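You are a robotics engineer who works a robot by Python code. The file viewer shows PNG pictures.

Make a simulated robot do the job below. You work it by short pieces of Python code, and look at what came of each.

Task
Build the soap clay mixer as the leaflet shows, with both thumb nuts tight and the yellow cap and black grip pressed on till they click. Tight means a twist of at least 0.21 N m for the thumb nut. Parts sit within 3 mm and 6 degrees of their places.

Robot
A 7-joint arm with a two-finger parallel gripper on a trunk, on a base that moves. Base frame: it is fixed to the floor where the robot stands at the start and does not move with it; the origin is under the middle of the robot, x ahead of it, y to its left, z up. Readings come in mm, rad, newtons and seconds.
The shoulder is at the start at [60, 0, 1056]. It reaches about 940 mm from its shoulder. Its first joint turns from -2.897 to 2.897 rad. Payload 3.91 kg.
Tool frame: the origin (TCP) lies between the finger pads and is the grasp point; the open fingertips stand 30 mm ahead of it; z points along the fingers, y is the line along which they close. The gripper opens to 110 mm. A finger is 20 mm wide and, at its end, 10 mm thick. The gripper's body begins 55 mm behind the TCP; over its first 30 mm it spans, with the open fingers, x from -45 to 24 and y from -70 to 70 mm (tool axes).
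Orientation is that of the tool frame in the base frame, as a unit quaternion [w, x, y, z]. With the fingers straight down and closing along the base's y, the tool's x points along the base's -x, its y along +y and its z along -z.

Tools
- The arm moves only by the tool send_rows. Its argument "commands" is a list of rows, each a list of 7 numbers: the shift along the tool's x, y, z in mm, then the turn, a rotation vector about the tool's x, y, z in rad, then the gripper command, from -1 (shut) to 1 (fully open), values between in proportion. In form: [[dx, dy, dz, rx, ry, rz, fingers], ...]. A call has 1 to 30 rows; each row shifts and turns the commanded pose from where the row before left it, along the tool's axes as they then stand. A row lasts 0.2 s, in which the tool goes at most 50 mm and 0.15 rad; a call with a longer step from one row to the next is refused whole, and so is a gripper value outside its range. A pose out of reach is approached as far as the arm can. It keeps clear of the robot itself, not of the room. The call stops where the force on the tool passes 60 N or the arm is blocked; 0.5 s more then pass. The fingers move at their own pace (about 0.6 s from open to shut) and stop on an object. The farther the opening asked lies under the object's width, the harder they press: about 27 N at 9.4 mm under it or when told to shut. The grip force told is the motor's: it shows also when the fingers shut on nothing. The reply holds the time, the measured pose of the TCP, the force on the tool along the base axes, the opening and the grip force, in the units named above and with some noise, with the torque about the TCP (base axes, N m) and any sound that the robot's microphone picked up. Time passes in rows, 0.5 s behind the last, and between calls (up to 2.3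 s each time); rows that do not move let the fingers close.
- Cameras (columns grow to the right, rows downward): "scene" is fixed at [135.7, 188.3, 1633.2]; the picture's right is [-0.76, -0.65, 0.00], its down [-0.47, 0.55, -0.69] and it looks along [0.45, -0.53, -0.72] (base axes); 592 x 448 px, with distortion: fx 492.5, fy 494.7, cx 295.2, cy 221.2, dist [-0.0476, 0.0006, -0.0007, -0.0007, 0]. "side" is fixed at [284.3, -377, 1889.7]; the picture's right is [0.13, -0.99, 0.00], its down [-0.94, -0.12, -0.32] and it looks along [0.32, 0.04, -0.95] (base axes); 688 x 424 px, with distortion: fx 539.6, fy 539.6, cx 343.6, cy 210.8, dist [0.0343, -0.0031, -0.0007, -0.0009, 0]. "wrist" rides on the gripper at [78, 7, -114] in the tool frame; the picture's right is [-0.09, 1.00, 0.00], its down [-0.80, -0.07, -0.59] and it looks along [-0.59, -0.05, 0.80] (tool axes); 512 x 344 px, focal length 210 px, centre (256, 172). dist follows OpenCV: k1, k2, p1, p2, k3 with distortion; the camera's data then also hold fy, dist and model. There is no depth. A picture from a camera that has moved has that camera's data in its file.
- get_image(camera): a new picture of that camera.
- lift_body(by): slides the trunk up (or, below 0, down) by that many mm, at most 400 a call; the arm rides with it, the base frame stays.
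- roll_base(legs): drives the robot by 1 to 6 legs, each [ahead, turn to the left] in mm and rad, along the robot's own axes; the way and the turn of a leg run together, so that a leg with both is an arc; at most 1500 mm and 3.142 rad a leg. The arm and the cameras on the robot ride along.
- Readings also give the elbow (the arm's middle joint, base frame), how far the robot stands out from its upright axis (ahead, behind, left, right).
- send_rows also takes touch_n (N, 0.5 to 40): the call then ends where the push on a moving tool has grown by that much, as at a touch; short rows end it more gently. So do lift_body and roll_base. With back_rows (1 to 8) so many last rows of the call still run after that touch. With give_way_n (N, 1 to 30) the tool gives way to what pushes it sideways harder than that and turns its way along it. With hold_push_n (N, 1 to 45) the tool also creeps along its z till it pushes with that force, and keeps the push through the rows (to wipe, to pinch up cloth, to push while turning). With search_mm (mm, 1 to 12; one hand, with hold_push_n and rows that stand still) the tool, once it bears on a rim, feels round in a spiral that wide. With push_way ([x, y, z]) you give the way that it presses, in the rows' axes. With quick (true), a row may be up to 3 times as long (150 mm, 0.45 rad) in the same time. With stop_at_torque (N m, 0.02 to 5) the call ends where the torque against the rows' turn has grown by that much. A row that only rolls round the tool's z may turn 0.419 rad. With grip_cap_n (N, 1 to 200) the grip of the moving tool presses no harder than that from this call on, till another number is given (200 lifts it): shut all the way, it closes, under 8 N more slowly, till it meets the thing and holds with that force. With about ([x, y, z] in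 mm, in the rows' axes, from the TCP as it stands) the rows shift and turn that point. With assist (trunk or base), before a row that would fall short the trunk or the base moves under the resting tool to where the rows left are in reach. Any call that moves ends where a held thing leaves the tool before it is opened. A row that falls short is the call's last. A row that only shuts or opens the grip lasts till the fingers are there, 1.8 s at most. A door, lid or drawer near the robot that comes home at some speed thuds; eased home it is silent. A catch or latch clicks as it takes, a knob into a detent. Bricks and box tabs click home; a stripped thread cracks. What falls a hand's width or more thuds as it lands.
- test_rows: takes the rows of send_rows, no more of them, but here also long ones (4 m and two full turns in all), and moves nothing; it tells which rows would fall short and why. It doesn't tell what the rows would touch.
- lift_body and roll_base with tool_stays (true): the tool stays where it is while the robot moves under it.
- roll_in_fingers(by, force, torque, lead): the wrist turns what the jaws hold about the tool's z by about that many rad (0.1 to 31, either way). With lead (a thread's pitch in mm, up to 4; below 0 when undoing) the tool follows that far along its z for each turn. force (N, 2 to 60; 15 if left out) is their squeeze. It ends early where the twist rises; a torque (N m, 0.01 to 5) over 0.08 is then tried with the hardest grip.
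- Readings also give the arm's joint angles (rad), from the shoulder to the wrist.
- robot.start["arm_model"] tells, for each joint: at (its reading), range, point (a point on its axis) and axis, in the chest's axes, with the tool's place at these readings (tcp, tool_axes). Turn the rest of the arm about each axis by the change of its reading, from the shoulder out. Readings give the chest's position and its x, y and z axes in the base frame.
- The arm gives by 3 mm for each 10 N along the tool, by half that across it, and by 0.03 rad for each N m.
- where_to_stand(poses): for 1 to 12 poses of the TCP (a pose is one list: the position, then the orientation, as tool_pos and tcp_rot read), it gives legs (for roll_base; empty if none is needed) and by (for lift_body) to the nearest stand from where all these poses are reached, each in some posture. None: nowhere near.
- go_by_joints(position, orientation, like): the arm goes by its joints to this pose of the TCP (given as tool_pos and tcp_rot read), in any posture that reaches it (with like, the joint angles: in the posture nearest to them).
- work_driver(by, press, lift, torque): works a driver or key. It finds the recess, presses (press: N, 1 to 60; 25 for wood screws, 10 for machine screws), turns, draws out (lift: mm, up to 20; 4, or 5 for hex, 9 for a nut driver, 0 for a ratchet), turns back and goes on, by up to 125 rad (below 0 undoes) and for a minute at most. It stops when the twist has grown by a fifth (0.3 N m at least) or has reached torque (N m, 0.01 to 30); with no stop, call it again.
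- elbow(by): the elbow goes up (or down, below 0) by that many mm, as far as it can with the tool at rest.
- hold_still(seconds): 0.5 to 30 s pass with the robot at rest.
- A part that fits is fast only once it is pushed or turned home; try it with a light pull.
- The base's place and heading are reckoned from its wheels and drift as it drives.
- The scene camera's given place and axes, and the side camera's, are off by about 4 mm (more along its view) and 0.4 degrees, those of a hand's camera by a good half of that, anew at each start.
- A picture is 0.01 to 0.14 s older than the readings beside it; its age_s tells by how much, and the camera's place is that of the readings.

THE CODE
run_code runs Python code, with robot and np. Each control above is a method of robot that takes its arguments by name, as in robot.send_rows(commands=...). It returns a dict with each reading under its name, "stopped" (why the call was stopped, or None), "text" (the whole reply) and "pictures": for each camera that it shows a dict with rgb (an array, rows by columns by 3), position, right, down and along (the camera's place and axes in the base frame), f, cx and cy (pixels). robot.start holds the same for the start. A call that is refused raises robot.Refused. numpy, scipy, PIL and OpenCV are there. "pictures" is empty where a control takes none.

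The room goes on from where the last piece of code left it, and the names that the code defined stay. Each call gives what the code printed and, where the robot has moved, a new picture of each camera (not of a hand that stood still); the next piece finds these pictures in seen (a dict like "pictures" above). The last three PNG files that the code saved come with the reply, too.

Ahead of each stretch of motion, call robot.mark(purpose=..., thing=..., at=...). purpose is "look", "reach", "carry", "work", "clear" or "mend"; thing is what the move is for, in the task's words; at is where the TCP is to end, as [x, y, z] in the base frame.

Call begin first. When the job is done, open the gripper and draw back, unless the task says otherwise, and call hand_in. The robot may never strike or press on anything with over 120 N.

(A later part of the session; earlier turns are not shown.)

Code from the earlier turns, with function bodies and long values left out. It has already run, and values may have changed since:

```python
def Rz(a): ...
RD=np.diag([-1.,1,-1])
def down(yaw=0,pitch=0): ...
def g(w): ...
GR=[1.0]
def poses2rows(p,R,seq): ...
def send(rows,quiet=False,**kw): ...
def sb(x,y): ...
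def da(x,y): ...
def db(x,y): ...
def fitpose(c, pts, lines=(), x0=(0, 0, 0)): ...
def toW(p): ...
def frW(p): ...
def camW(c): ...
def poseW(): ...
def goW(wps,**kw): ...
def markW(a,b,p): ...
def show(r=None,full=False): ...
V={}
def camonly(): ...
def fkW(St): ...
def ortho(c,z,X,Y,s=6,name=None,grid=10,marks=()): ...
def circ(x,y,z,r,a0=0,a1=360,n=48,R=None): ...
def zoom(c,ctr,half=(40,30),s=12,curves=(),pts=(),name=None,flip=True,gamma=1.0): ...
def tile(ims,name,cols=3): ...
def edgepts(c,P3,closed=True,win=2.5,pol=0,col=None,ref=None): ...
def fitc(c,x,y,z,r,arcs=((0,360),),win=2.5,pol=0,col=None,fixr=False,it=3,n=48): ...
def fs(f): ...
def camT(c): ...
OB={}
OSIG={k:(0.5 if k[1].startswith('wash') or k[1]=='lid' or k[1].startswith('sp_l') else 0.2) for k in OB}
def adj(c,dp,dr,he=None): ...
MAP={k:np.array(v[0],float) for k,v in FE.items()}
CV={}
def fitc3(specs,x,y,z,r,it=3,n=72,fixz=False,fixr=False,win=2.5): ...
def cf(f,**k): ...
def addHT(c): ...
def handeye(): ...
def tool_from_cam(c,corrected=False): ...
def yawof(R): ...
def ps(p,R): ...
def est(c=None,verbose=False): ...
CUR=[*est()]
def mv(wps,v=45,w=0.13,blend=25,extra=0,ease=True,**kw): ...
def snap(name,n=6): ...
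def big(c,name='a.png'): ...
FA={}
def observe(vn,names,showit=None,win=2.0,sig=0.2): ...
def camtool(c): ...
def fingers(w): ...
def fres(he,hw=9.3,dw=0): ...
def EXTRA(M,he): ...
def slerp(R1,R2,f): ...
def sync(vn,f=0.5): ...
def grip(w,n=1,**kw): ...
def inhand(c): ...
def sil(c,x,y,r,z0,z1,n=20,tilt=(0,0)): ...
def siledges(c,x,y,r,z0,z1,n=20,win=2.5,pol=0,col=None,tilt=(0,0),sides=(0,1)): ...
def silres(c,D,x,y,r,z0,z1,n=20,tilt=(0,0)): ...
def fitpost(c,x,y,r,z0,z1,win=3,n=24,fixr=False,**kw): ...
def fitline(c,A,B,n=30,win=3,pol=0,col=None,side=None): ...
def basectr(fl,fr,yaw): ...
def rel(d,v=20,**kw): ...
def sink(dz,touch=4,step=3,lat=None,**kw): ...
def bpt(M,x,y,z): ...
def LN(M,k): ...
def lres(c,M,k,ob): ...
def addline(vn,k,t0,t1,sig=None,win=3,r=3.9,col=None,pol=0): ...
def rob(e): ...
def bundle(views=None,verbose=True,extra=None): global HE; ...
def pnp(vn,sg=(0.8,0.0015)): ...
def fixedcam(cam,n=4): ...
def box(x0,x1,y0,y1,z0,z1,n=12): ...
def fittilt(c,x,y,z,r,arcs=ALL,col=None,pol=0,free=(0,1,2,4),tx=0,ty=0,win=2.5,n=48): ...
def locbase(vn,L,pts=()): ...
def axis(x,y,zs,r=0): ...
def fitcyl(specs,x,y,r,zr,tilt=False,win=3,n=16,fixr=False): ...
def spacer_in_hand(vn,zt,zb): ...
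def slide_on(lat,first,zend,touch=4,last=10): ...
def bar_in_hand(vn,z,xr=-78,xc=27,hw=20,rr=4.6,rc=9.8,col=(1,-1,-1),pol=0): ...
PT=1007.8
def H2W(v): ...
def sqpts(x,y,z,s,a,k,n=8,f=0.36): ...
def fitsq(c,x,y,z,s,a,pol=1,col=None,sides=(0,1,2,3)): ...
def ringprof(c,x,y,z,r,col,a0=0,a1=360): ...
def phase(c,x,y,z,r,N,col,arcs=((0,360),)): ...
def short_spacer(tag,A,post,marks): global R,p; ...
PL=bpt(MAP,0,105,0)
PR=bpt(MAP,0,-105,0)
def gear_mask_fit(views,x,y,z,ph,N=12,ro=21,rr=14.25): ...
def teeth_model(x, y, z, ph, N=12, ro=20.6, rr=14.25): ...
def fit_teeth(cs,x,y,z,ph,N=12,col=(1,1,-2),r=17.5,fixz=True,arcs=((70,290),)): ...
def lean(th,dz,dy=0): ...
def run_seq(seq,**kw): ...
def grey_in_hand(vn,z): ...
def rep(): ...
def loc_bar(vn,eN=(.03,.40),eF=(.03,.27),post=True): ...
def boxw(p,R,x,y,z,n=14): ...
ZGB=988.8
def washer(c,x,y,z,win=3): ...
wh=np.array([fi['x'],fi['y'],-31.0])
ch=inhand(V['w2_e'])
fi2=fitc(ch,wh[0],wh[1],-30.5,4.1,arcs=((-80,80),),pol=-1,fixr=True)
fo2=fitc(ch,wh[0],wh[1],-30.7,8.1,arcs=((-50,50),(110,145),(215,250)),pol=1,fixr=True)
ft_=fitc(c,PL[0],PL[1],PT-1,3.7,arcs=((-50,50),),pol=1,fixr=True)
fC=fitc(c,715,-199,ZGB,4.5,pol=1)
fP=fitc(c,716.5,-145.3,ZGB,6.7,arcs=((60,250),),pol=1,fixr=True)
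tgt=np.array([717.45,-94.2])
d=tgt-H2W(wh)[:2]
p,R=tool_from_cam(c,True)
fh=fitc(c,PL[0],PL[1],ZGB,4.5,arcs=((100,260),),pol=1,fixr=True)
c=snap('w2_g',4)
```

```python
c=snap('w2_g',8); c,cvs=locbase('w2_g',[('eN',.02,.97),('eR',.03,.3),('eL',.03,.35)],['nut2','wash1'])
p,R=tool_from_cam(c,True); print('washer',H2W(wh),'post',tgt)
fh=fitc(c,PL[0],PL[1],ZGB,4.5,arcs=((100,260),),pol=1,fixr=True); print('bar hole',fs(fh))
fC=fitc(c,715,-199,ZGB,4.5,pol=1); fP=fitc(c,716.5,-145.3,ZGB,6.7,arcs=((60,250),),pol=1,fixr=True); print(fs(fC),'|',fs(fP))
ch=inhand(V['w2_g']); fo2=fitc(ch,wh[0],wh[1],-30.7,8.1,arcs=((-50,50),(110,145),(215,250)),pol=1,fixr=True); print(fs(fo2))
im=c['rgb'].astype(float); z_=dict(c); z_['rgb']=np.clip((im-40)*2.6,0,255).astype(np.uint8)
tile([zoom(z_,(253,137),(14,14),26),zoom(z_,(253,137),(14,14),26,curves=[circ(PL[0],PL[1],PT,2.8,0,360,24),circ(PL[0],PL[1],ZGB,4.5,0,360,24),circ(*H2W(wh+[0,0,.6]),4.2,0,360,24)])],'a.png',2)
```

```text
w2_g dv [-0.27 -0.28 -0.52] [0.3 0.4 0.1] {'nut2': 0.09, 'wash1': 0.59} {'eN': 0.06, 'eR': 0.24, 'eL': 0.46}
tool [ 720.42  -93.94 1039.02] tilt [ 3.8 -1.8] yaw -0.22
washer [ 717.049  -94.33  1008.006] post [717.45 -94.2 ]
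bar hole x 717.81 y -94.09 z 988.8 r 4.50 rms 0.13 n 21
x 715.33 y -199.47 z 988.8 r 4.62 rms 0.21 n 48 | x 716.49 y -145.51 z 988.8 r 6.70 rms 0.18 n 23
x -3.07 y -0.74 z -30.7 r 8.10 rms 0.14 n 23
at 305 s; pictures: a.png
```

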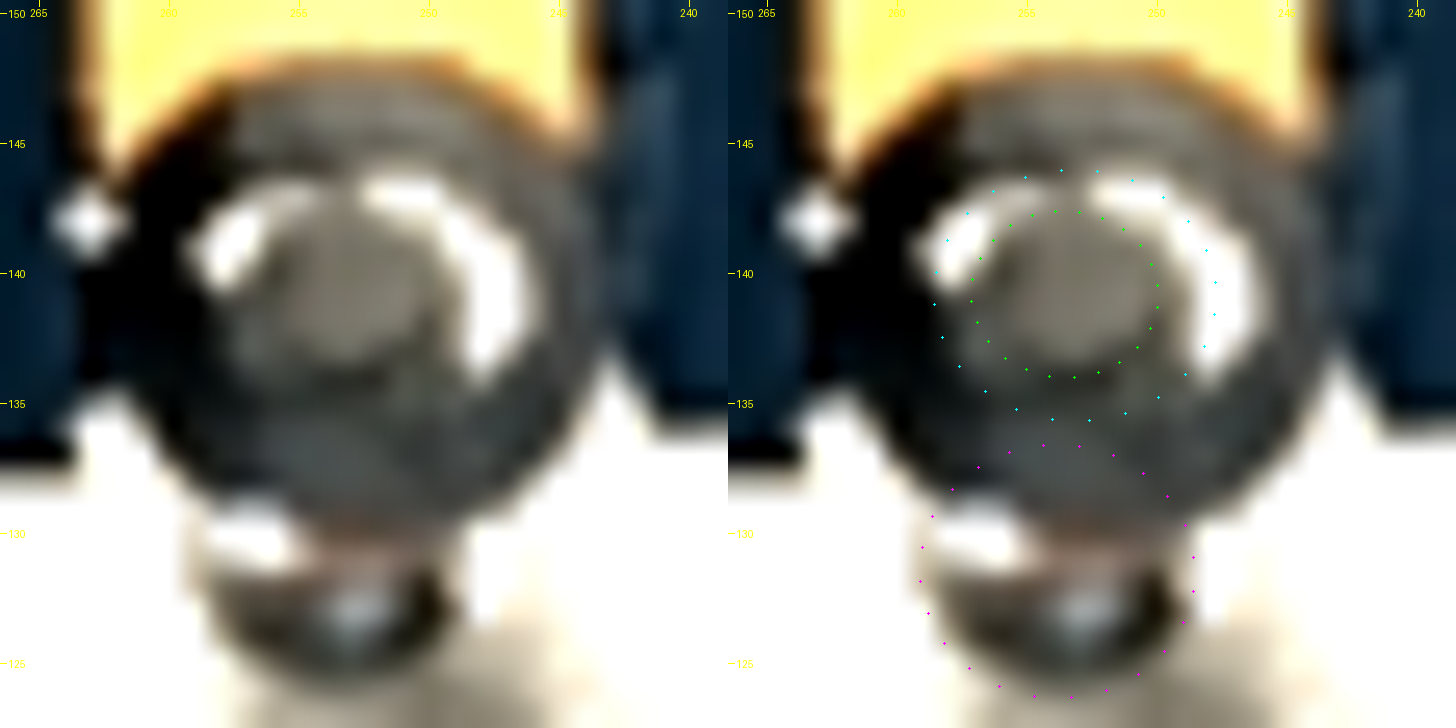

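```python
CUR[0]=p.copy()
r=sink(6,touch=4,step=1.5,lat=[0.3,0.4,0.2])
c=snap('w2_h',4); zoom(c,(253,142),(22,20),18,name='a.png',gamma=0.8)
```

```text
t 305.9 W [721.7, -94.1, 1033.8] z [0.004, -0.004] yaw -0.19 F [-0.4, -0.1, -0.3] M [-0.03, 0.0, -0.01] w 14.4 10.2 | stop: None | q [-0.564, 0.562, -0.403, 1.173, 0.209, 1.442, 0.178] elb [375.0, -162.0, 1245.0]
   >> joints allow a turn about the tool's z of: [3.142, -3.491]
   cmd [ 720.72  -93.54 1033.22] tilt [ 3.9 -3. ] yaw -0.24 | est [ 721.33  -93.01 1033.43] tilt [ 4.4 -3. ] yaw -0.19
at 306 s; pictures: scene, wrist, side, a.png
```

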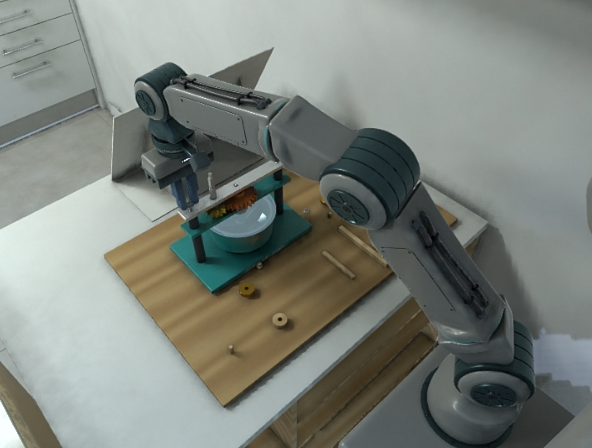

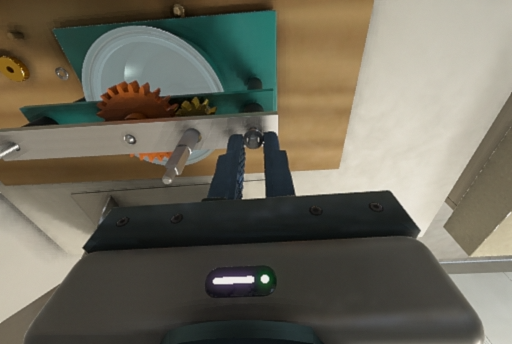

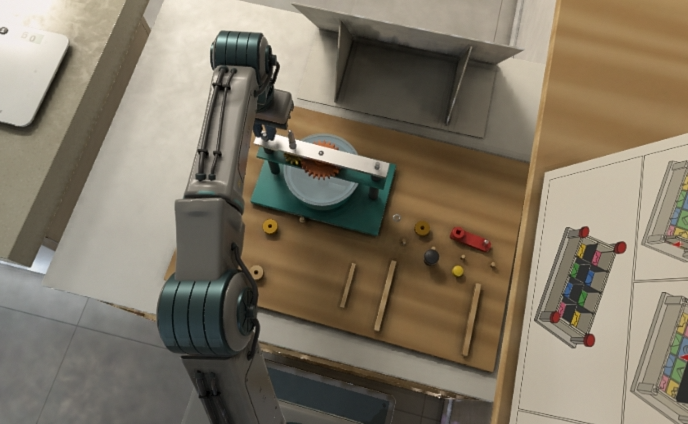

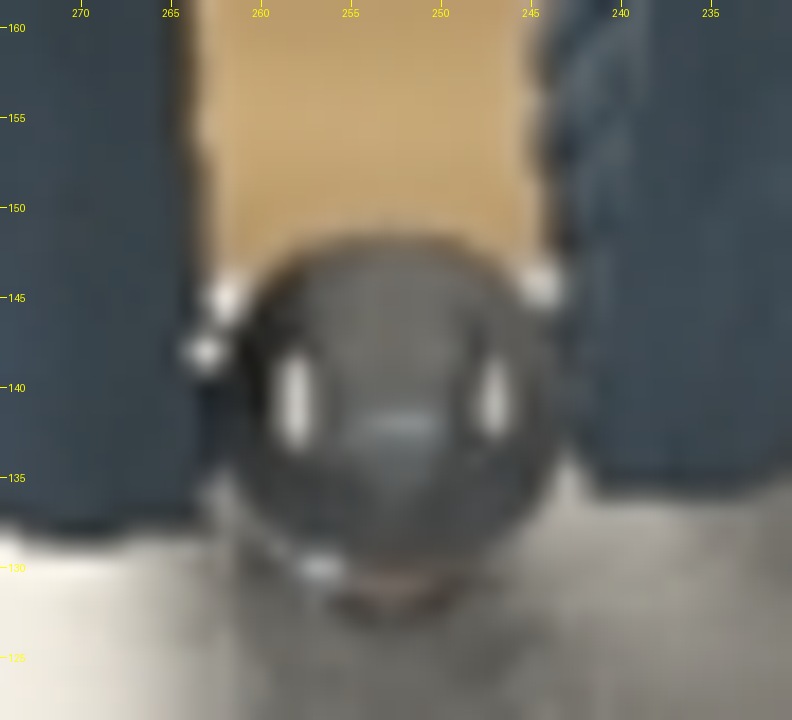

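```python
r=sink(15,touch=3,step=2.5)
e=est()
if e[0][2]<1024:
    markW('clear','washer',[721,-94,1050]); grip(24,2)
c=snap('w2_i',4); zoom(c,(253,145),(30,24),14,name='a.png',gamma=0.8)
```

```text
t 307.9 W [721.4, -94.2, 1019.9] z [0.004, -0.002] yaw -0.19 F [-0.9, 0.1, 1.1] M [-0.01, -0.02, 0.03] w 14.4 10.0 | stop: stopped in row 6: the force on the tool changed by as much as was asked; the commanded pose now lies on the row's line, as far along as the tool got | q [-0.565, 0.564, -0.4, 1.208, 0.209, 1.407, 0.176] elb [374.0, -162.0, 1243.0]
   >> joints allow a turn about the tool's z of: [3.142, -3.491] / stopped in row 6: the force on the tool changed by as much as was asked; the commanded pose now lies on the row's line, as far along as the tool got
   cmd [ 720.72  -93.54 1018.22] tilt [ 3.9 -3. ] yaw -0.24 | est [ 721.09  -93.9  1020.3 ] tilt [ 3.4 -2.8] yaw -0.25
t 308.7 W [720.3, -92.3, 1020.3] z [0.004, -0.006] yaw -0.19 F [0.1, -0.0, 0.1] M [0.0, 0.03, 0.04] w 24.2 0.0 | stop: None | q [-0.567, 0.562, -0.4, 1.21, 0.208, 1.407, 0.178] elb [374.0, -162.0, 1243.0]
   >> mean force: [0.16, -0.34, 0.55] / joints allow a turn about the tool's z of: [3.142, -3.491]
at 309 s; pictures: scene, wrist, side, a.png
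```

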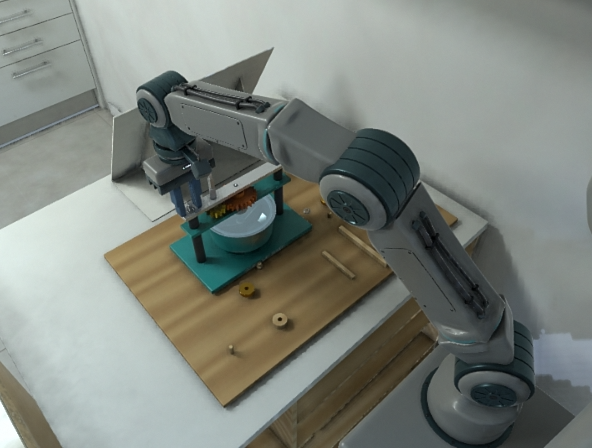

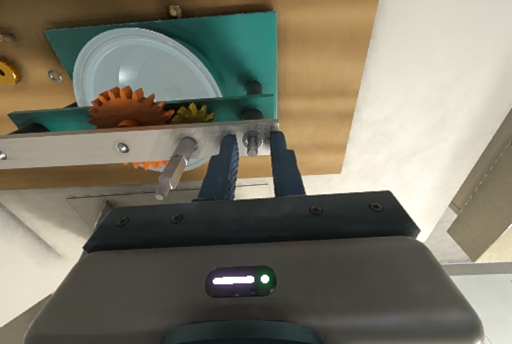

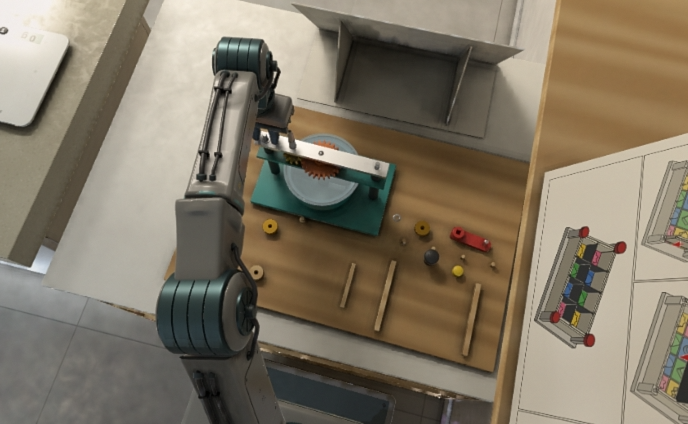

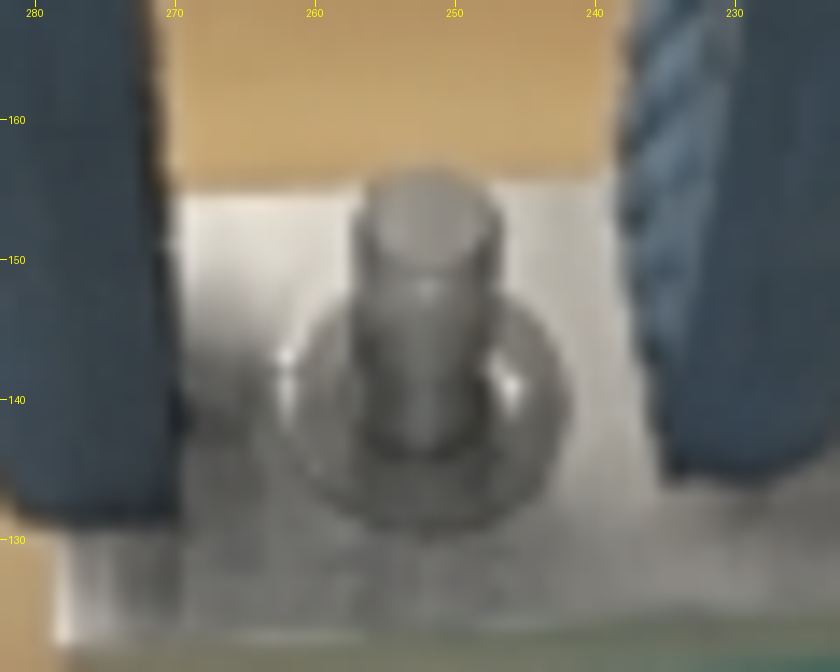

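```python
def hand_boxes(w):
    # in-hand frame (x ahead at yaw 0, z up)
    return {'body':((-24,24),(-58,58),(55,102)),'box':((22,45),(-19,19),(58,100)),'flange':((-34,34),(-34,34),(100,150)),
            'cam':((-100,-62),(-10,24),(105,142)),'brk':((-65,-20),(-8,10),(112,135)),
            'fL':((-10,10),(w/2,w/2+10.7),(-32,-12)),'fR':((-10,10),(-w/2-10.7,-w/2),(-32,-12)),'fLu':((-10,10),(w/2,w/2+17.5),(-12,55)),'fRu':((-10,10),(-w/2-17.5,-w/2),(-12,55))}
def box_pts(x,y,z,s=2.0):
    g_=np.array(np.meshgrid(*[np.linspace(a,b,max(2,int((b-a)/s)+1)) for a,b in(x,y,z)])).reshape(3,-1).T
    return np.array([bpt(MAP,q[0],q[1],q[2]-MAP['base'][2]) for q in g_])
def cyl_pts(x,y,r,z0,z1): return np.concatenate([circ(x,y,z,r,0,360,24) for z in np.linspace(z0,z1,max(2,int((z1-z0)/3)))])
OBS={'teal':box_pts((-20,20),(-125,125),(938.6,946.6),4),'grey':box_pts((-14,14),(-126.5,126.5),(980.8,988.8),4),'base':box_pts((-80,80),(-134.5,134.5),(843,845),4),
     'spR':cyl_pts(PR[0],PR[1],10,845,981),'spL':cyl_pts(PL[0],PL[1],10,845,981),'postR':cyl_pts(PR[0],PR[1],4,989,1008),'postL':cyl_pts(PL[0],PL[1],4,989,1008),
     'shaft':cyl_pts(716.4,-145.3,6,989,1048),'nut2':cyl_pts(668.5,-416.2,15,831,845),'knob':cyl_pts(609.2,-444,14.3,831,867),'lid':cyl_pts(715,-199,78,900,935),
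     'peg':cyl_pts(633.5,-385,4,831,847),'peg2':cyl_pts(632,-445,4,831,847),'peg3':cyl_pts(630.5,-506,4,831,847),'peg4':cyl_pts(629,-566,4,831,847)}
def clear(p,R,w,skip=(),n=3):
    out=[]
    for k,P in OBS.items():
        if k in skip: continue
        Q=(P-p)@(R@RD)
        for b,(x,y,z) in hand_boxes(w).items():
            if b=='flange': dd=np.hypot(np.maximum(np.hypot(Q[:,0],Q[:,1])-34,0),np.maximum(np.maximum(z[0]-Q[:,2],Q[:,2]-z[1]),0))
            else:
                lo=np.array([x[0],y[0],z[0]]); hi=np.array([x[1],y[1],z[1]]); dd=np.linalg.norm(np.maximum(np.maximum(lo-Q,Q-hi),0),axis=1)
            out.append((round(float(dd.min()),1),k,b))
    return sorted(out)[:n]
W1=np.array(MAP['wash1'])
for yw in (15,20,25,28,31,35,40):
    t=W1[:2]-3.5*np.array([np.cos(np.radians(yw)),np.sin(np.radians(yw))])
    print(yw,clear(np.r_[t,862.5],down(yw),23),clear(np.r_[t,905],down(yw),23,n=2))
```

```text
15 [(0.0, 'teal', 'body'), (5.5, 'base', 'fLu'), (7.1, 'base', 'fL')] [(4.9, 'grey', 'body'), (8.1, 'grey', 'box')]
20 [(2.5, 'teal', 'body'), (5.7, 'base', 'fLu'), (6.9, 'teal', 'box')] [(5.2, 'grey', 'box'), (7.6, 'grey', 'body')]
25 [(4.1, 'teal', 'box'), (5.4, 'teal', 'body'), (5.6, 'base', 'fLu')] [(3.0, 'grey', 'box'), (10.1, 'grey', 'body')]
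28 [(3.1, 'teal', 'box'), (6.0, 'base', 'fLu'), (7.0, 'teal', 'body')] [(1.2, 'grey', 'box'), (11.5, 'grey', 'body')]
31 [(1.3, 'teal', 'box'), (6.0, 'base', 'fLu'), (7.9, 'base', 'fL')] [(0.7, 'grey', 'box'), (11.7, 'spR', 'box')]
35 [(0.3, 'teal', 'box'), (6.3, 'base', 'fLu'), (8.5, 'base', 'fL')] [(0.0, 'grey', 'box'), (11.0, 'spR', 'box')]
40 [(0.0, 'teal', 'box'), (6.9, 'base', 'fLu'), (9.2, 'base', 'fL')] [(0.0, 'grey', 'box'), (10.8, 'spR', 'box')]
at 309 s; pictures: none, as the robot has not moved
```

```python
for yw in (-85,-80,-75,-70,-65,23):
    t=W1[:2]+(3.5 if yw<0 else -3.5)*np.array([np.cos(np.radians(yw)),np.sin(np.radians(yw))])
    print(yw,clear(np.r_[t,862.5],down(yw),23),clear(np.r_[t,905],down(yw),23,n=2))
u23=np.array([np.cos(np.radians(23)),np.sin(np.radians(23))])
for off,z in((3.5,862.5),(3.5,868),(5,868),(14,880),(16,900),(16,930),(16,980),(16,1010)):
    print(off,z,clear(np.r_[W1[:2]-off*u23,z],down(23),23))
```

```text
-85 [(0.0, 'grey', 'cam'), (2.3, 'spR', 'cam'), (8.0, 'postR', 'cam')] [(8.3, 'postR', 'cam'), (12.5, 'grey', 'body')]
-80 [(3.3, 'grey', 'cam'), (7.6, 'spR', 'cam'), (8.5, 'teal', 'body')] [(8.2, 'grey', 'body'), (13.6, 'postR', 'cam')]
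-75 [(3.5, 'teal', 'body'), (8.8, 'grey', 'cam'), (9.8, 'grey', 'flange')] [(3.8, 'grey', 'body'), (13.9, 'teal', 'body')]
-70 [(0.0, 'teal', 'body'), (9.6, 'grey', 'flange'), (14.3, 'grey', 'cam')] [(0.0, 'grey', 'body'), (13.4, 'teal', 'body')]
-65 [(0.0, 'teal', 'body'), (9.4, 'grey', 'flange'), (9.9, 'spR', 'body')] [(0.0, 'grey', 'body'), (9.9, 'spR', 'body')]
23 [(4.3, 'teal', 'body'), (5.2, 'teal', 'box'), (5.6, 'base', 'fLu')] [(3.8, 'grey', 'box'), (9.1, 'grey', 'body')]
3.5 862.5 [(4.3, 'teal', 'body'), (5.2, 'teal', 'box'), (5.6, 'base', 'fLu')]
3.5 868 [(4.3, 'teal', 'body'), (5.2, 'teal', 'box'), (7.2, 'base', 'fL')]
5 868 [(5.8, 'teal', 'body'), (5.8, 'teal', 'box'), (8.0, 'base', 'fL')]
14 880 [(8.1, 'grey', 'box'), (9.1, 'nut2', 'fR'), (9.5, 'teal', 'box')]
16 900 [(8.8, 'grey', 'box'), (15.4, 'teal', 'box'), (18.7, 'teal', 'body')]
16 930 [(8.8, 'grey', 'box'), (21.6, 'grey', 'body'), (23.3, 'spR', 'box')]
16 980 [(32.4, 'teal', 'fL'), (35.6, 'grey', 'fLu'), (37.6, 'teal', 'fLu')]
16 1010 [(36.1, 'grey', 'fL'), (36.8, 'grey', 'fLu'), (45.1, 'teal', 'fL')]
at 309 s; pictures: none, as the robot has not moved
```

```python
markW('reach','washer',[*(W1[:2]-4.5*u23),862.5])
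c0=CUR[0].copy(); R23=down(23); Hh=W1[:2]-16*u23
mv([([c0[0],c0[1],1050],down(0),g(24)),([668,-125,1052],down(3),g(24)),([645,-300,1020],down(20),g(23)),([Hh[0]-8,Hh[1]-3,965],R23,g(23)),([Hh[0],Hh[1],915],R23,g(23)),([Hh[0],Hh[1],884],R23,g(23))],v=40,blend=12,extra=2)
c=snap('w1_a',6); big(c,'a.png')
```

```text
t 311.7 W [664.0, -368.9, 883.7] z [-0.0, 0.002] yaw 23.07 F [0.8, -0.1, -0.4] M [0.04, -0.0, 0.0] w 23.4 0.1 | stop: None | q [-0.14, 0.489, -0.421, 1.749, 0.239, 0.956, -0.798] elb [377.0, -256.0, 1264.0]
   >> mean force: [-0.04, 0.41, -0.18] / joints allow a turn about the tool's z of: [4.538, -3.316]
   cmd [ 666.57 -369.08  884.  ] tilt [0. 0.] yaw 23.00 | est [ 664.5  -368.41  884.08] tilt [-1.   1.9] yaw 23.08
at 312 s; pictures: scene, wrist, side, a.png
```

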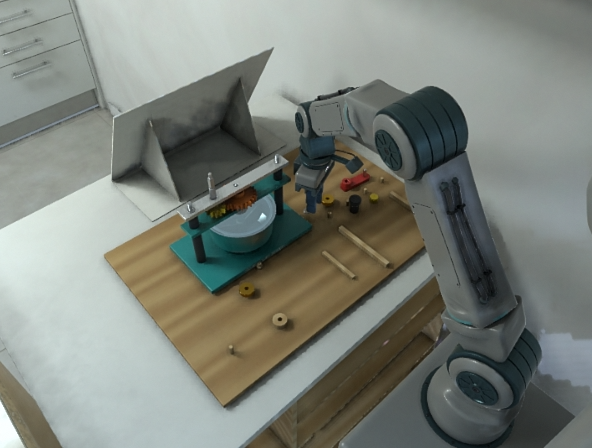

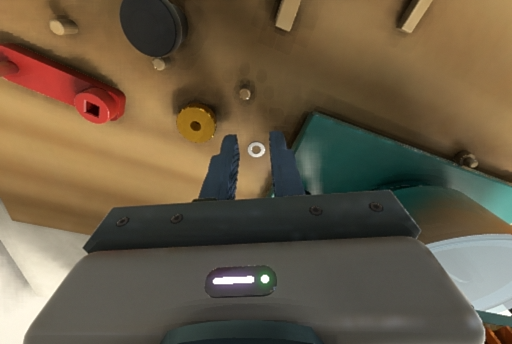

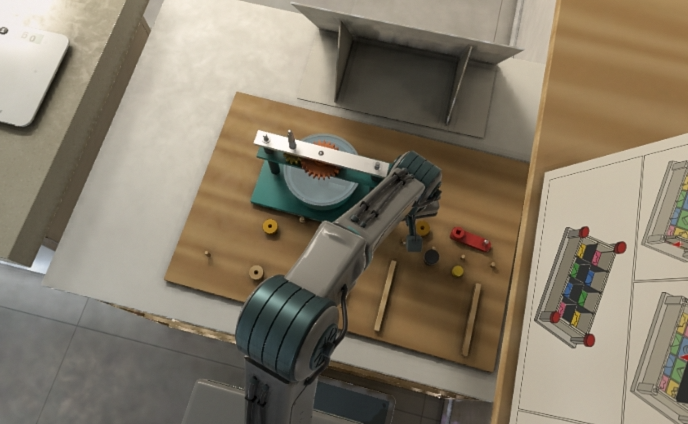

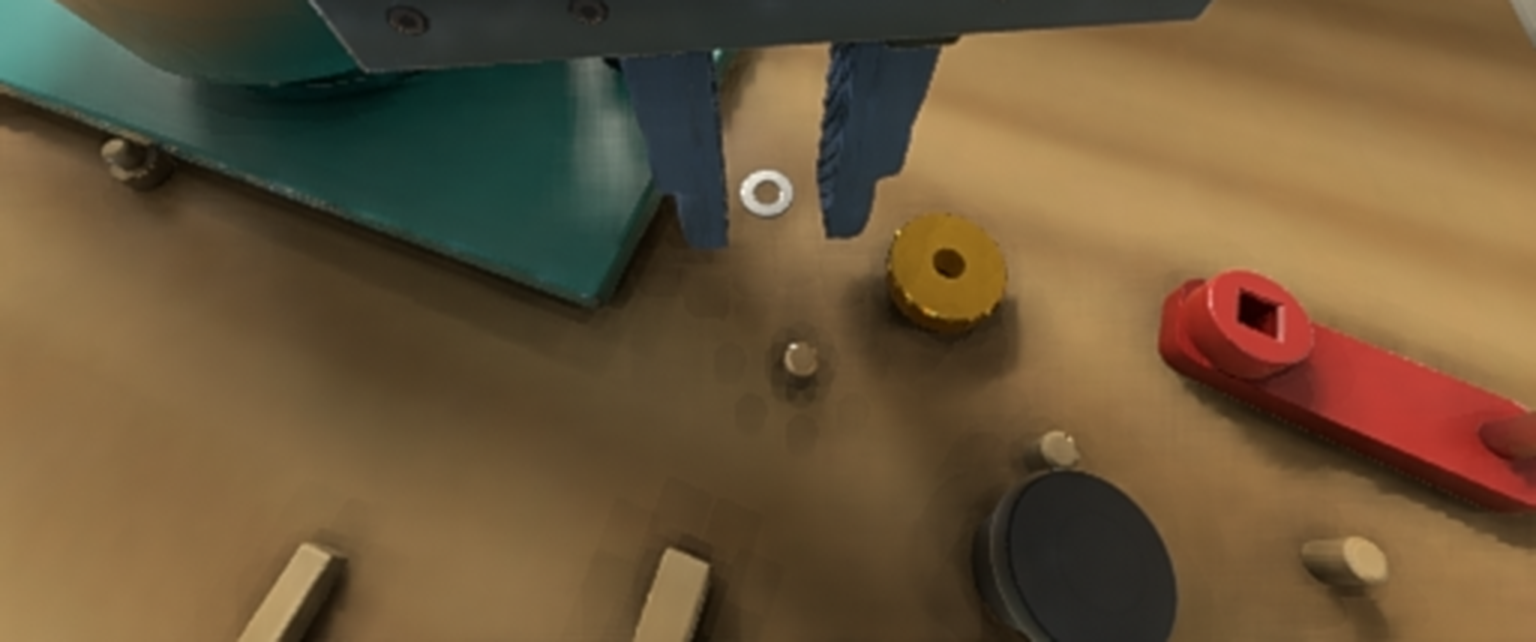

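```python
fo,fi=washer(CV['w1_a'],W1[0],W1[1],832)
OB[('w1_a','wash1')]=(fo['uv']+fi['uv'])/2; OSIG[('w1_a','wash1')]=0.4
observe('w1_a',['nut2'],win=3); addline('w1_a','eR',.02,.2); addline('w1_a','eN',.03,.3,col=(1,-1,-1))
c=pnp('w1_a'); p,R=tool_from_cam(c,True); print(ps(p,R))
fo,fi=washer(c,W1[0],W1[1],832); Wc=np.array([fo['x']+fi['x'],fo['y']+fi['y']])/2
T_=Wc-4.5*u23; print(T_,clear(np.r_[T_,862.5],R23,23))
assert np.linalg.norm(Wc-W1[:2])<2
CUR[0]=p.copy()
r=mv([([*(T_-7*u23),872],None),([T_[0],T_[1],867.5],None)],v=5,blend=3,touch_n=4,extra=1)
c=snap('w1_b0',4); ch=inhand(V['w1_b0']); fo,fi=washer(ch,4.5,0,832-est()[0][2]); big(c,'a.png')
```

```text
washer outer x 682.28 y -361.98 z 832.0 r 8.03 rms 0.11 n 48 | inner x 682.32 y -362.04 z 832.0 r 4.21 rms 0.15 n 48
w1_a dv [ 0.45  0.16 -1.65] [ 0.5  0.6 -2.1] {'wash1': 0.93, 'nut2': 0.21} {'eR': 1.96, 'eN': 2.34}
[ 665.39 -369.09  882.8 ] tilt [-1.8  2.4] yaw 22.89
   washer outer x 681.74 y -362.24 z 832.0 r 7.95 rms 0.13 n 48 | inner x 681.77 y -362.31 z 832.0 r 4.17 rms 0.14 n 48
[ 677.614 -364.035] [(4.6, 'teal', 'body'), (5.0, 'teal', 'box'), (5.6, 'base', 'fLu')]
t 313.3 W [678.0, -363.0, 868.1] z [-0.002, -0.0] yaw 23.07 F [-0.6, 0.1, -0.5] M [0.0, 0.0, 0.03] w 23.4 0.1 | stop: None | q [-0.138, 0.536, -0.407, 1.719, 0.255, 0.941, -0.789] elb [394.0, -258.0, 1253.0]
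   >> joints allow a turn about the tool's z of: [4.363, -3.316]
   cmd [ 677.61 -364.03  867.5 ] tilt [0. 0.] yaw 23.00 | est [ 677.75 -362.91  868.61] tilt [-1.8  1. ] yaw 23.04
   washer outer x 3.87 y 0.25 z -36.6 r 8.08 rms 0.15 n 48 | inner x 3.87 y 0.19 z -36.6 r 4.23 rms 0.12 n 48
at 313 s; pictures: scene, wrist, side, a.png
```

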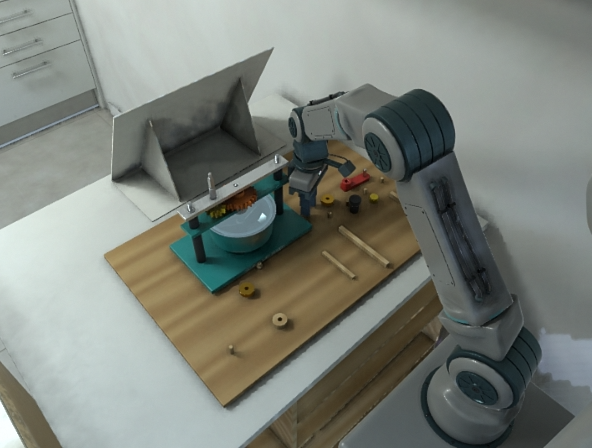

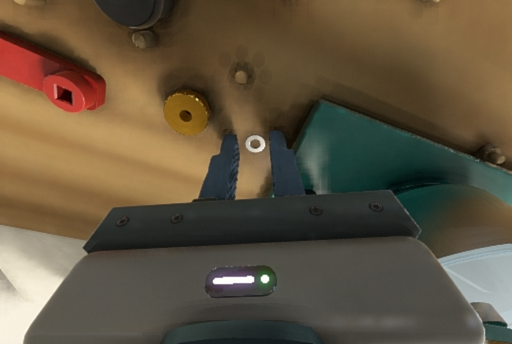

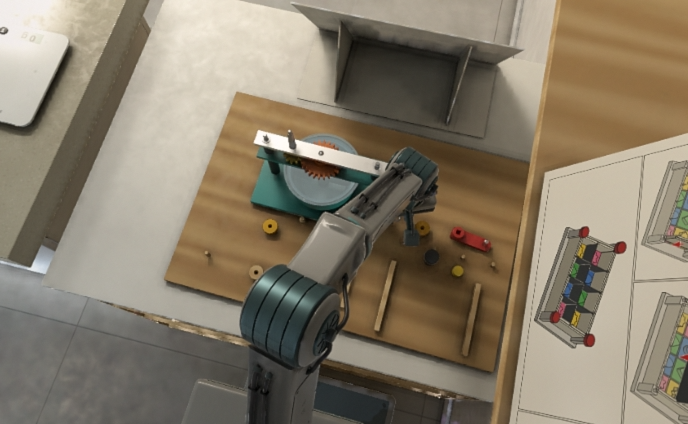

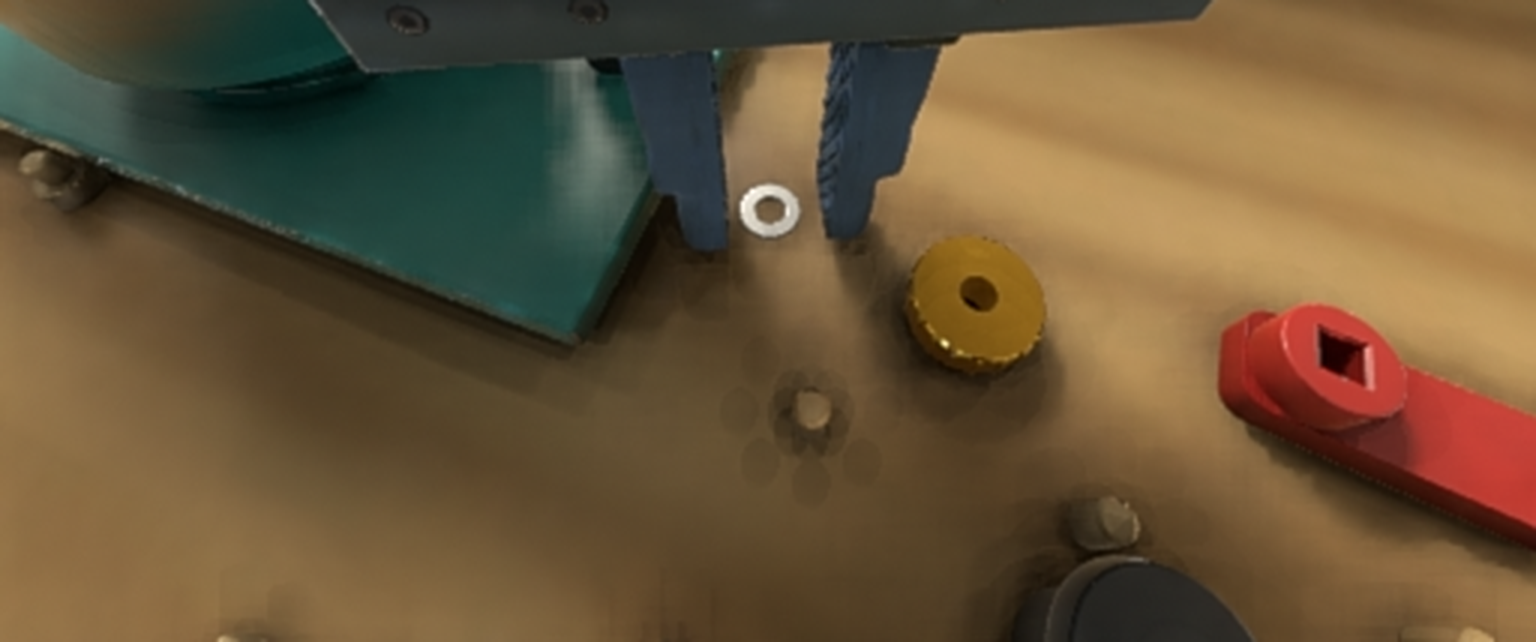

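```python
r=sink(9,touch=2,step=1.3)
assert r['stopped'] and est()[0][2]<864
c=snap('w1_b',4); ch=inhand(V['w1_b']); fo,fi=washer(ch,4,0,-30.5)
r=grip(0,2,grip_cap_n=12)
c=snap('w1_c',5); ch=inhand(V['w1_c']); fo,fi=washer(ch,fo['x'],0,-30.5)
tile([zoom(inhand(V[v]),(253,145),(26,20),14,gamma=0.7) for v in('w1_b','w1_c')],'a.png',2)
```

```text
t 315.2 W [678.0, -363.6, 861.1] z [0.0, 0.0] yaw 23.07 F [-1.1, -0.1, 0.8] M [0.01, 0.04, -0.02] w 23.4 0.0 | stop: stopped in row 7: the force on the tool changed by as much as was asked; the commanded pose now lies on the row's line, as far along as the tool got | q [-0.134, 0.543, -0.401, 1.728, 0.258, 0.923, -0.792] elb [396.0, -256.0, 1249.0]
   >> joints allow a turn about the tool's z of: [4.363, -3.316] / stopped in row 7: the force on the tool changed by as much as was asked; the commanded pose now lies on the row's line, as far along as the tool got
   cmd [ 677.61 -364.03  858.5 ] tilt [0. 0.] yaw 23.00 | est [ 677.82 -362.6   861.81] tilt [-0.6  0.7] yaw 23.03
   washer outer x 4.67 y -0.34 z -30.5 r 8.06 rms 0.02 n 48 | inner x 4.67 y -0.35 z -30.5 r 4.26 rms 0.01 n 48
t 316.4 W [678.1, -363.6, 861.1] z [0.0, 0.0] yaw 23.07 F [-0.1, 0.4, 0.1] M [-0.03, -0.02, 0.0] w 14.1 10.9 | stop: None | q [-0.134, 0.543, -0.401, 1.728, 0.257, 0.923, -0.791] elb [396.0, -256.0, 1249.0]
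   >> mean force: [0.07, -0.08, 0.3] / joints allow a turn about the tool's z of: [4.363, -3.316]
   washer outer x 4.10 y -0.40 z -30.5 r 8.05 rms 0.15 n 48 | inner x 4.19 y -0.43 z -30.5 r 4.28 rms 0.13 n 48
at 316 s; pictures: scene, wrist, side, a.png
```

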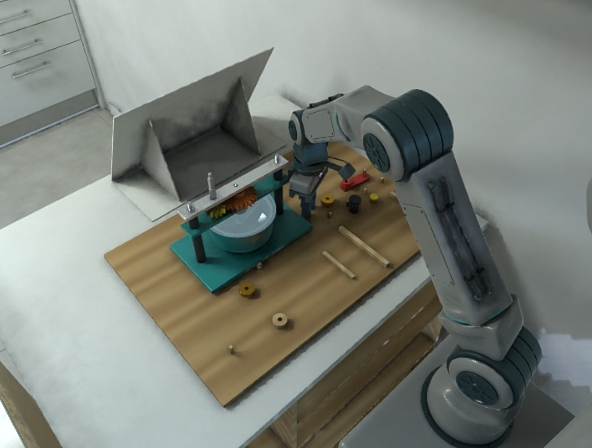

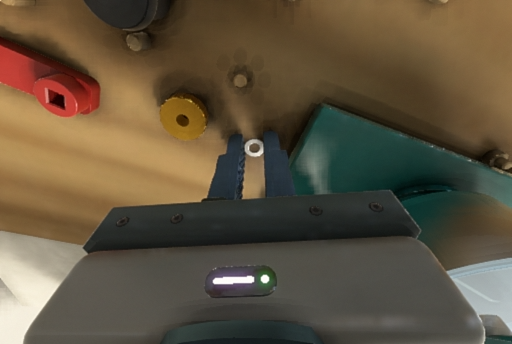

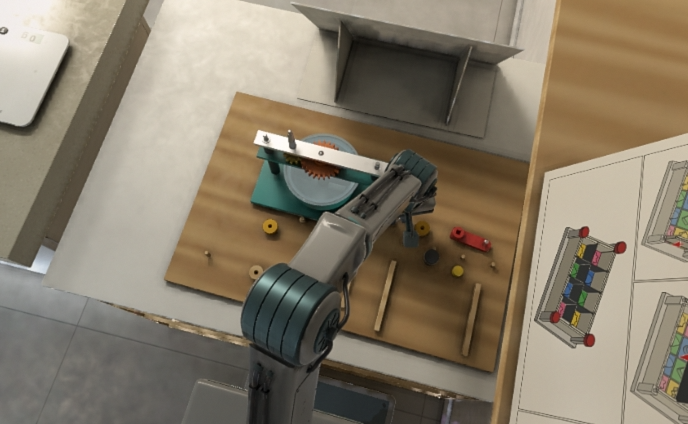

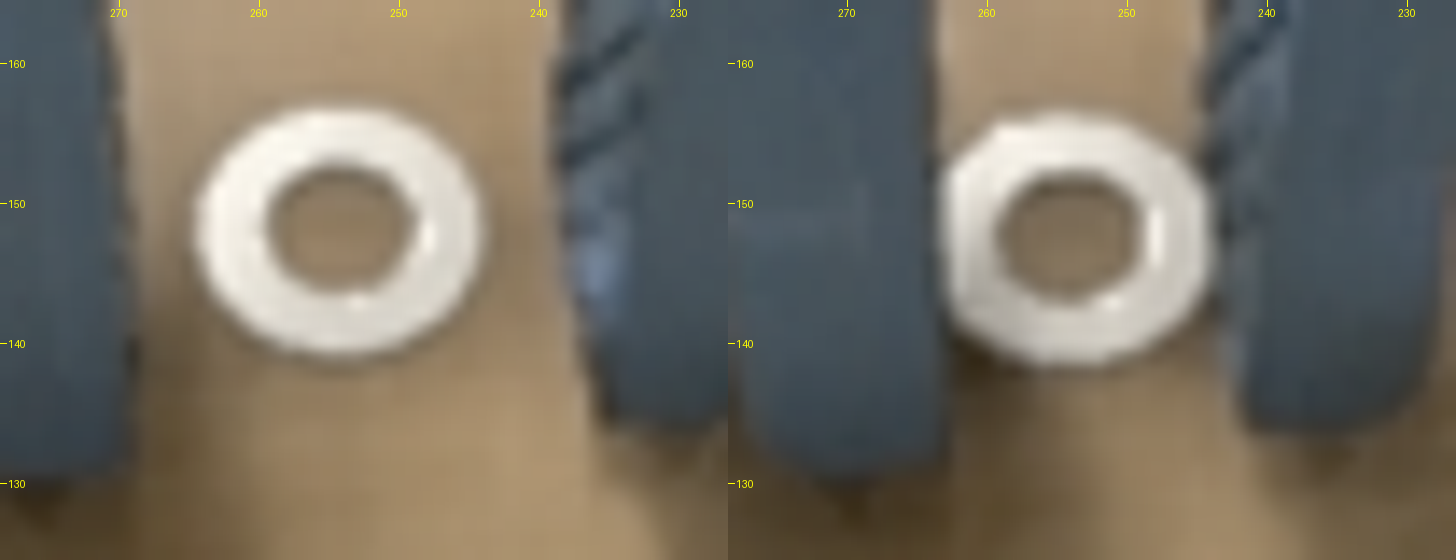

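```python
wh=np.array([4.15,-0.4,-31.0]); T_=PR[:2]-(Rz(23)@wh)[:2]
markW('carry','washer',[T_[0],T_[1],1020.5])
c0=CUR[0].copy()
r=mv([(c0+[0,0,4],None),(np.r_[c0[:2]-13*u23,880],None)],v=8,blend=3)
c=snap('w1_d',3); fo,fi=washer(inhand(V['w1_d']),4.15,-0.4,-30.5)
assert abs(fi['x']-4.15)<1 and abs(fi['r']-4.25)<.4
mv([(np.r_[c0[:2]-18*u23,915],R23),(np.r_[c0[:2]-16*u23,1000],R23),([682,-335,1052],R23),([T_[0],T_[1],1053],R23),([T_[0],T_[1],1043.5],R23)],v=40,blend=12,extra=2)
c=snap('w1_e',6); big(c,'a.png'); ch=inhand(V['w1_e']); zoom(ch,(253,142),(26,26),16,name='b.png',gamma=0.8)
```

```text
t 317.6 W [666.4, -366.9, 879.2] z [0.0, 0.0] yaw 23.07 F [0.5, -0.6, -0.3] M [0.0, 0.01, 0.04] w 14.1 10.5 | stop: None | q [-0.134, 0.496, -0.412, 1.752, 0.239, 0.946, -0.794] elb [379.0, -262.0, 1262.0]
   >> joints allow a turn about the tool's z of: [4.363, -3.316]
   cmd [ 665.86 -367.68  880.  ] tilt [-0.6  0.7] yaw 23.03 | est [ 665.82 -367.27  878.96] tilt [-1.2  1.1] yaw 23.01
   washer outer x 4.23 y -0.44 z -30.5 r 7.89 rms 0.28 n 48 | inner x 4.23 y -0.42 z -30.5 r 4.35 rms 0.15 n 48
t 319.5 W [709.6, -305.9, 1041.9] z [0.0, 0.0] yaw 23.07 F [0.7, -0.2, -0.5] M [-0.0, -0.02, 0.01] w 14.1 11.4 | stop: None | q [-0.211, 0.445, -0.391, 1.325, 0.169, 1.405, -0.59] elb [363.0, -247.0, 1268.0]
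   >> mean force: [0.07, 0.28, 0.05] / joints allow a turn about the tool's z of: [4.189, -2.618]
   cmd [ 708.03 -305.26 1043.5 ] tilt [0. 0.] yaw 23.00 | est [ 709.51 -305.56 1042.91] tilt [-0.2  1.4] yaw 22.94
at 320 s; pictures: scene, wrist, side, a.png, b.png
```

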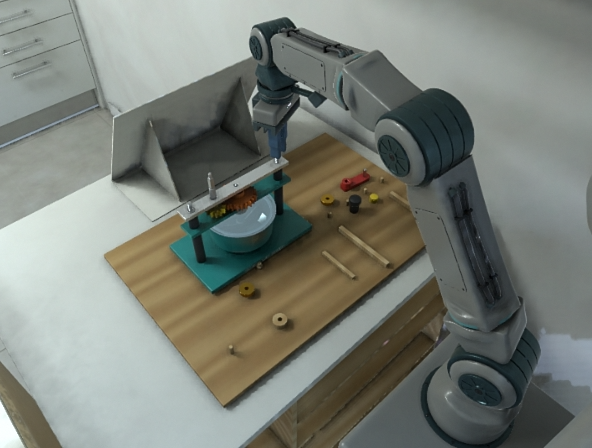

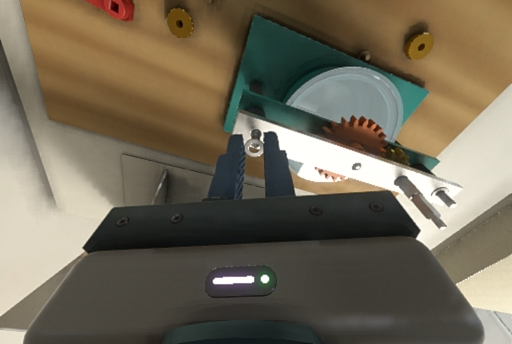

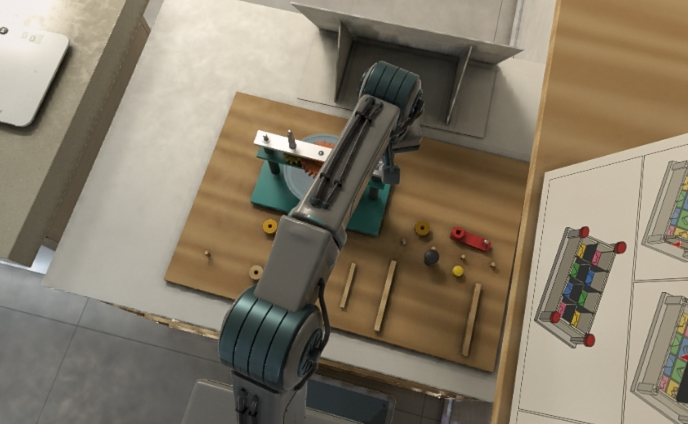

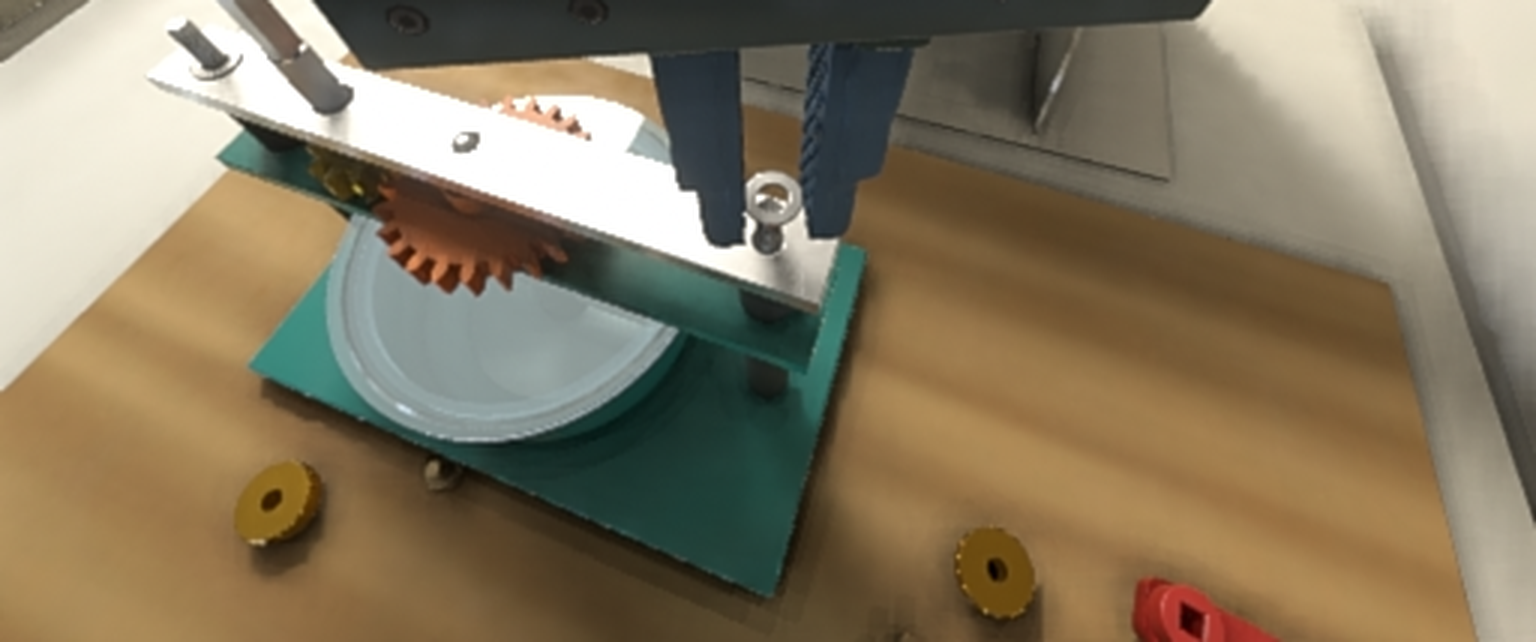

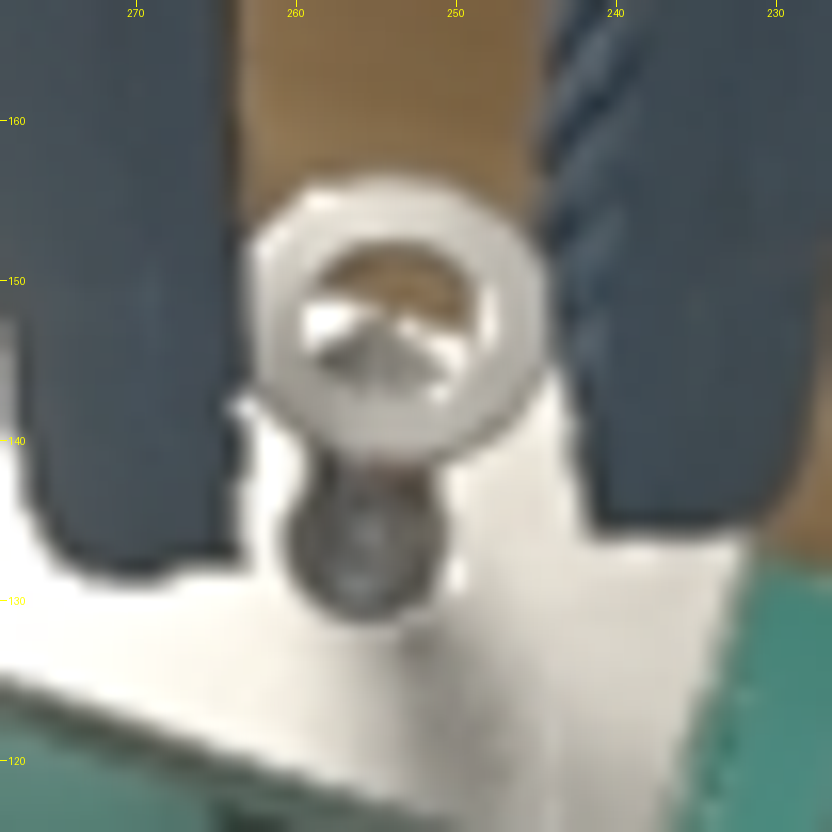

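```python
def loc23(vn):
    c,cvs=locbase(vn,[('eN',.02,.45),('eR',.03,.4)],['nut2','nut1'])
    global p,R
    p,R=tool_from_cam(c,True)
    fh=fitc(c,PR[0],PR[1],ZGB,4.5,arcs=((120,290),),pol=1,fixr=True); fC=fitc(c,715.2,-199.3,ZGB,4.5,pol=1); print('bar hole',fs(fh),'| centre',fs(fC))
    return c,fh
c,fh=loc23('w1_e')
fo2=fitc(ch,wh[0],wh[1],-30.5,8.1,arcs=((-50,50),),pol=-1,fixr=True); fi2=fitc(ch,wh[0],wh[1],-30.5,4.2,arcs=((-60,60),),pol=1,fixr=True); print(fs(fo2),'|',fs(fi2))
fp_=fitpost(c,PR[0],PR[1],3.8,993,999,pol=1); print('post',fs(fp_))
print('washer',H2W(wh),'post',PR)
zoom(c,(254,142),(20,20),20,curves=[circ(PR[0],PR[1],PT-1,3.9,0,360,24),circ(PR[0],PR[1],ZGB,4.5,0,360,24),circ(*H2W(wh),4.2,0,360,24)],name='a.png',gamma=1.3)
```

```text
w1_e dv [-0.65 -0.12 -0.04] [-0.7  0.6  0.3] {'nut2': 0.15, 'nut1': 0.09} {'eN': 0.07, 'eR': 0.57}
tool [ 709.23 -305.77 1043.  ] tilt [-0.3  1.6] yaw 22.92
bar hole x 711.94 y -303.59 z 988.8 r 4.50 rms 0.00 n 22 | centre x 715.47 y -198.38 z 988.8 r 4.45 rms 0.22 n 48
x 4.12 y -0.28 z -30.5 r 8.10 rms 0.14 n 13 | x 4.53 y -0.54 z -30.5 r 4.20 rms 0.07 n 16
post x 712.01 y -304.02 z 993.0 r 3.74 rms 0.30 n 48
washer [ 713.193 -304.474 1011.996] post [ 712.003 -304.002  845.058]
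at 320 s; pictures: a.png
```

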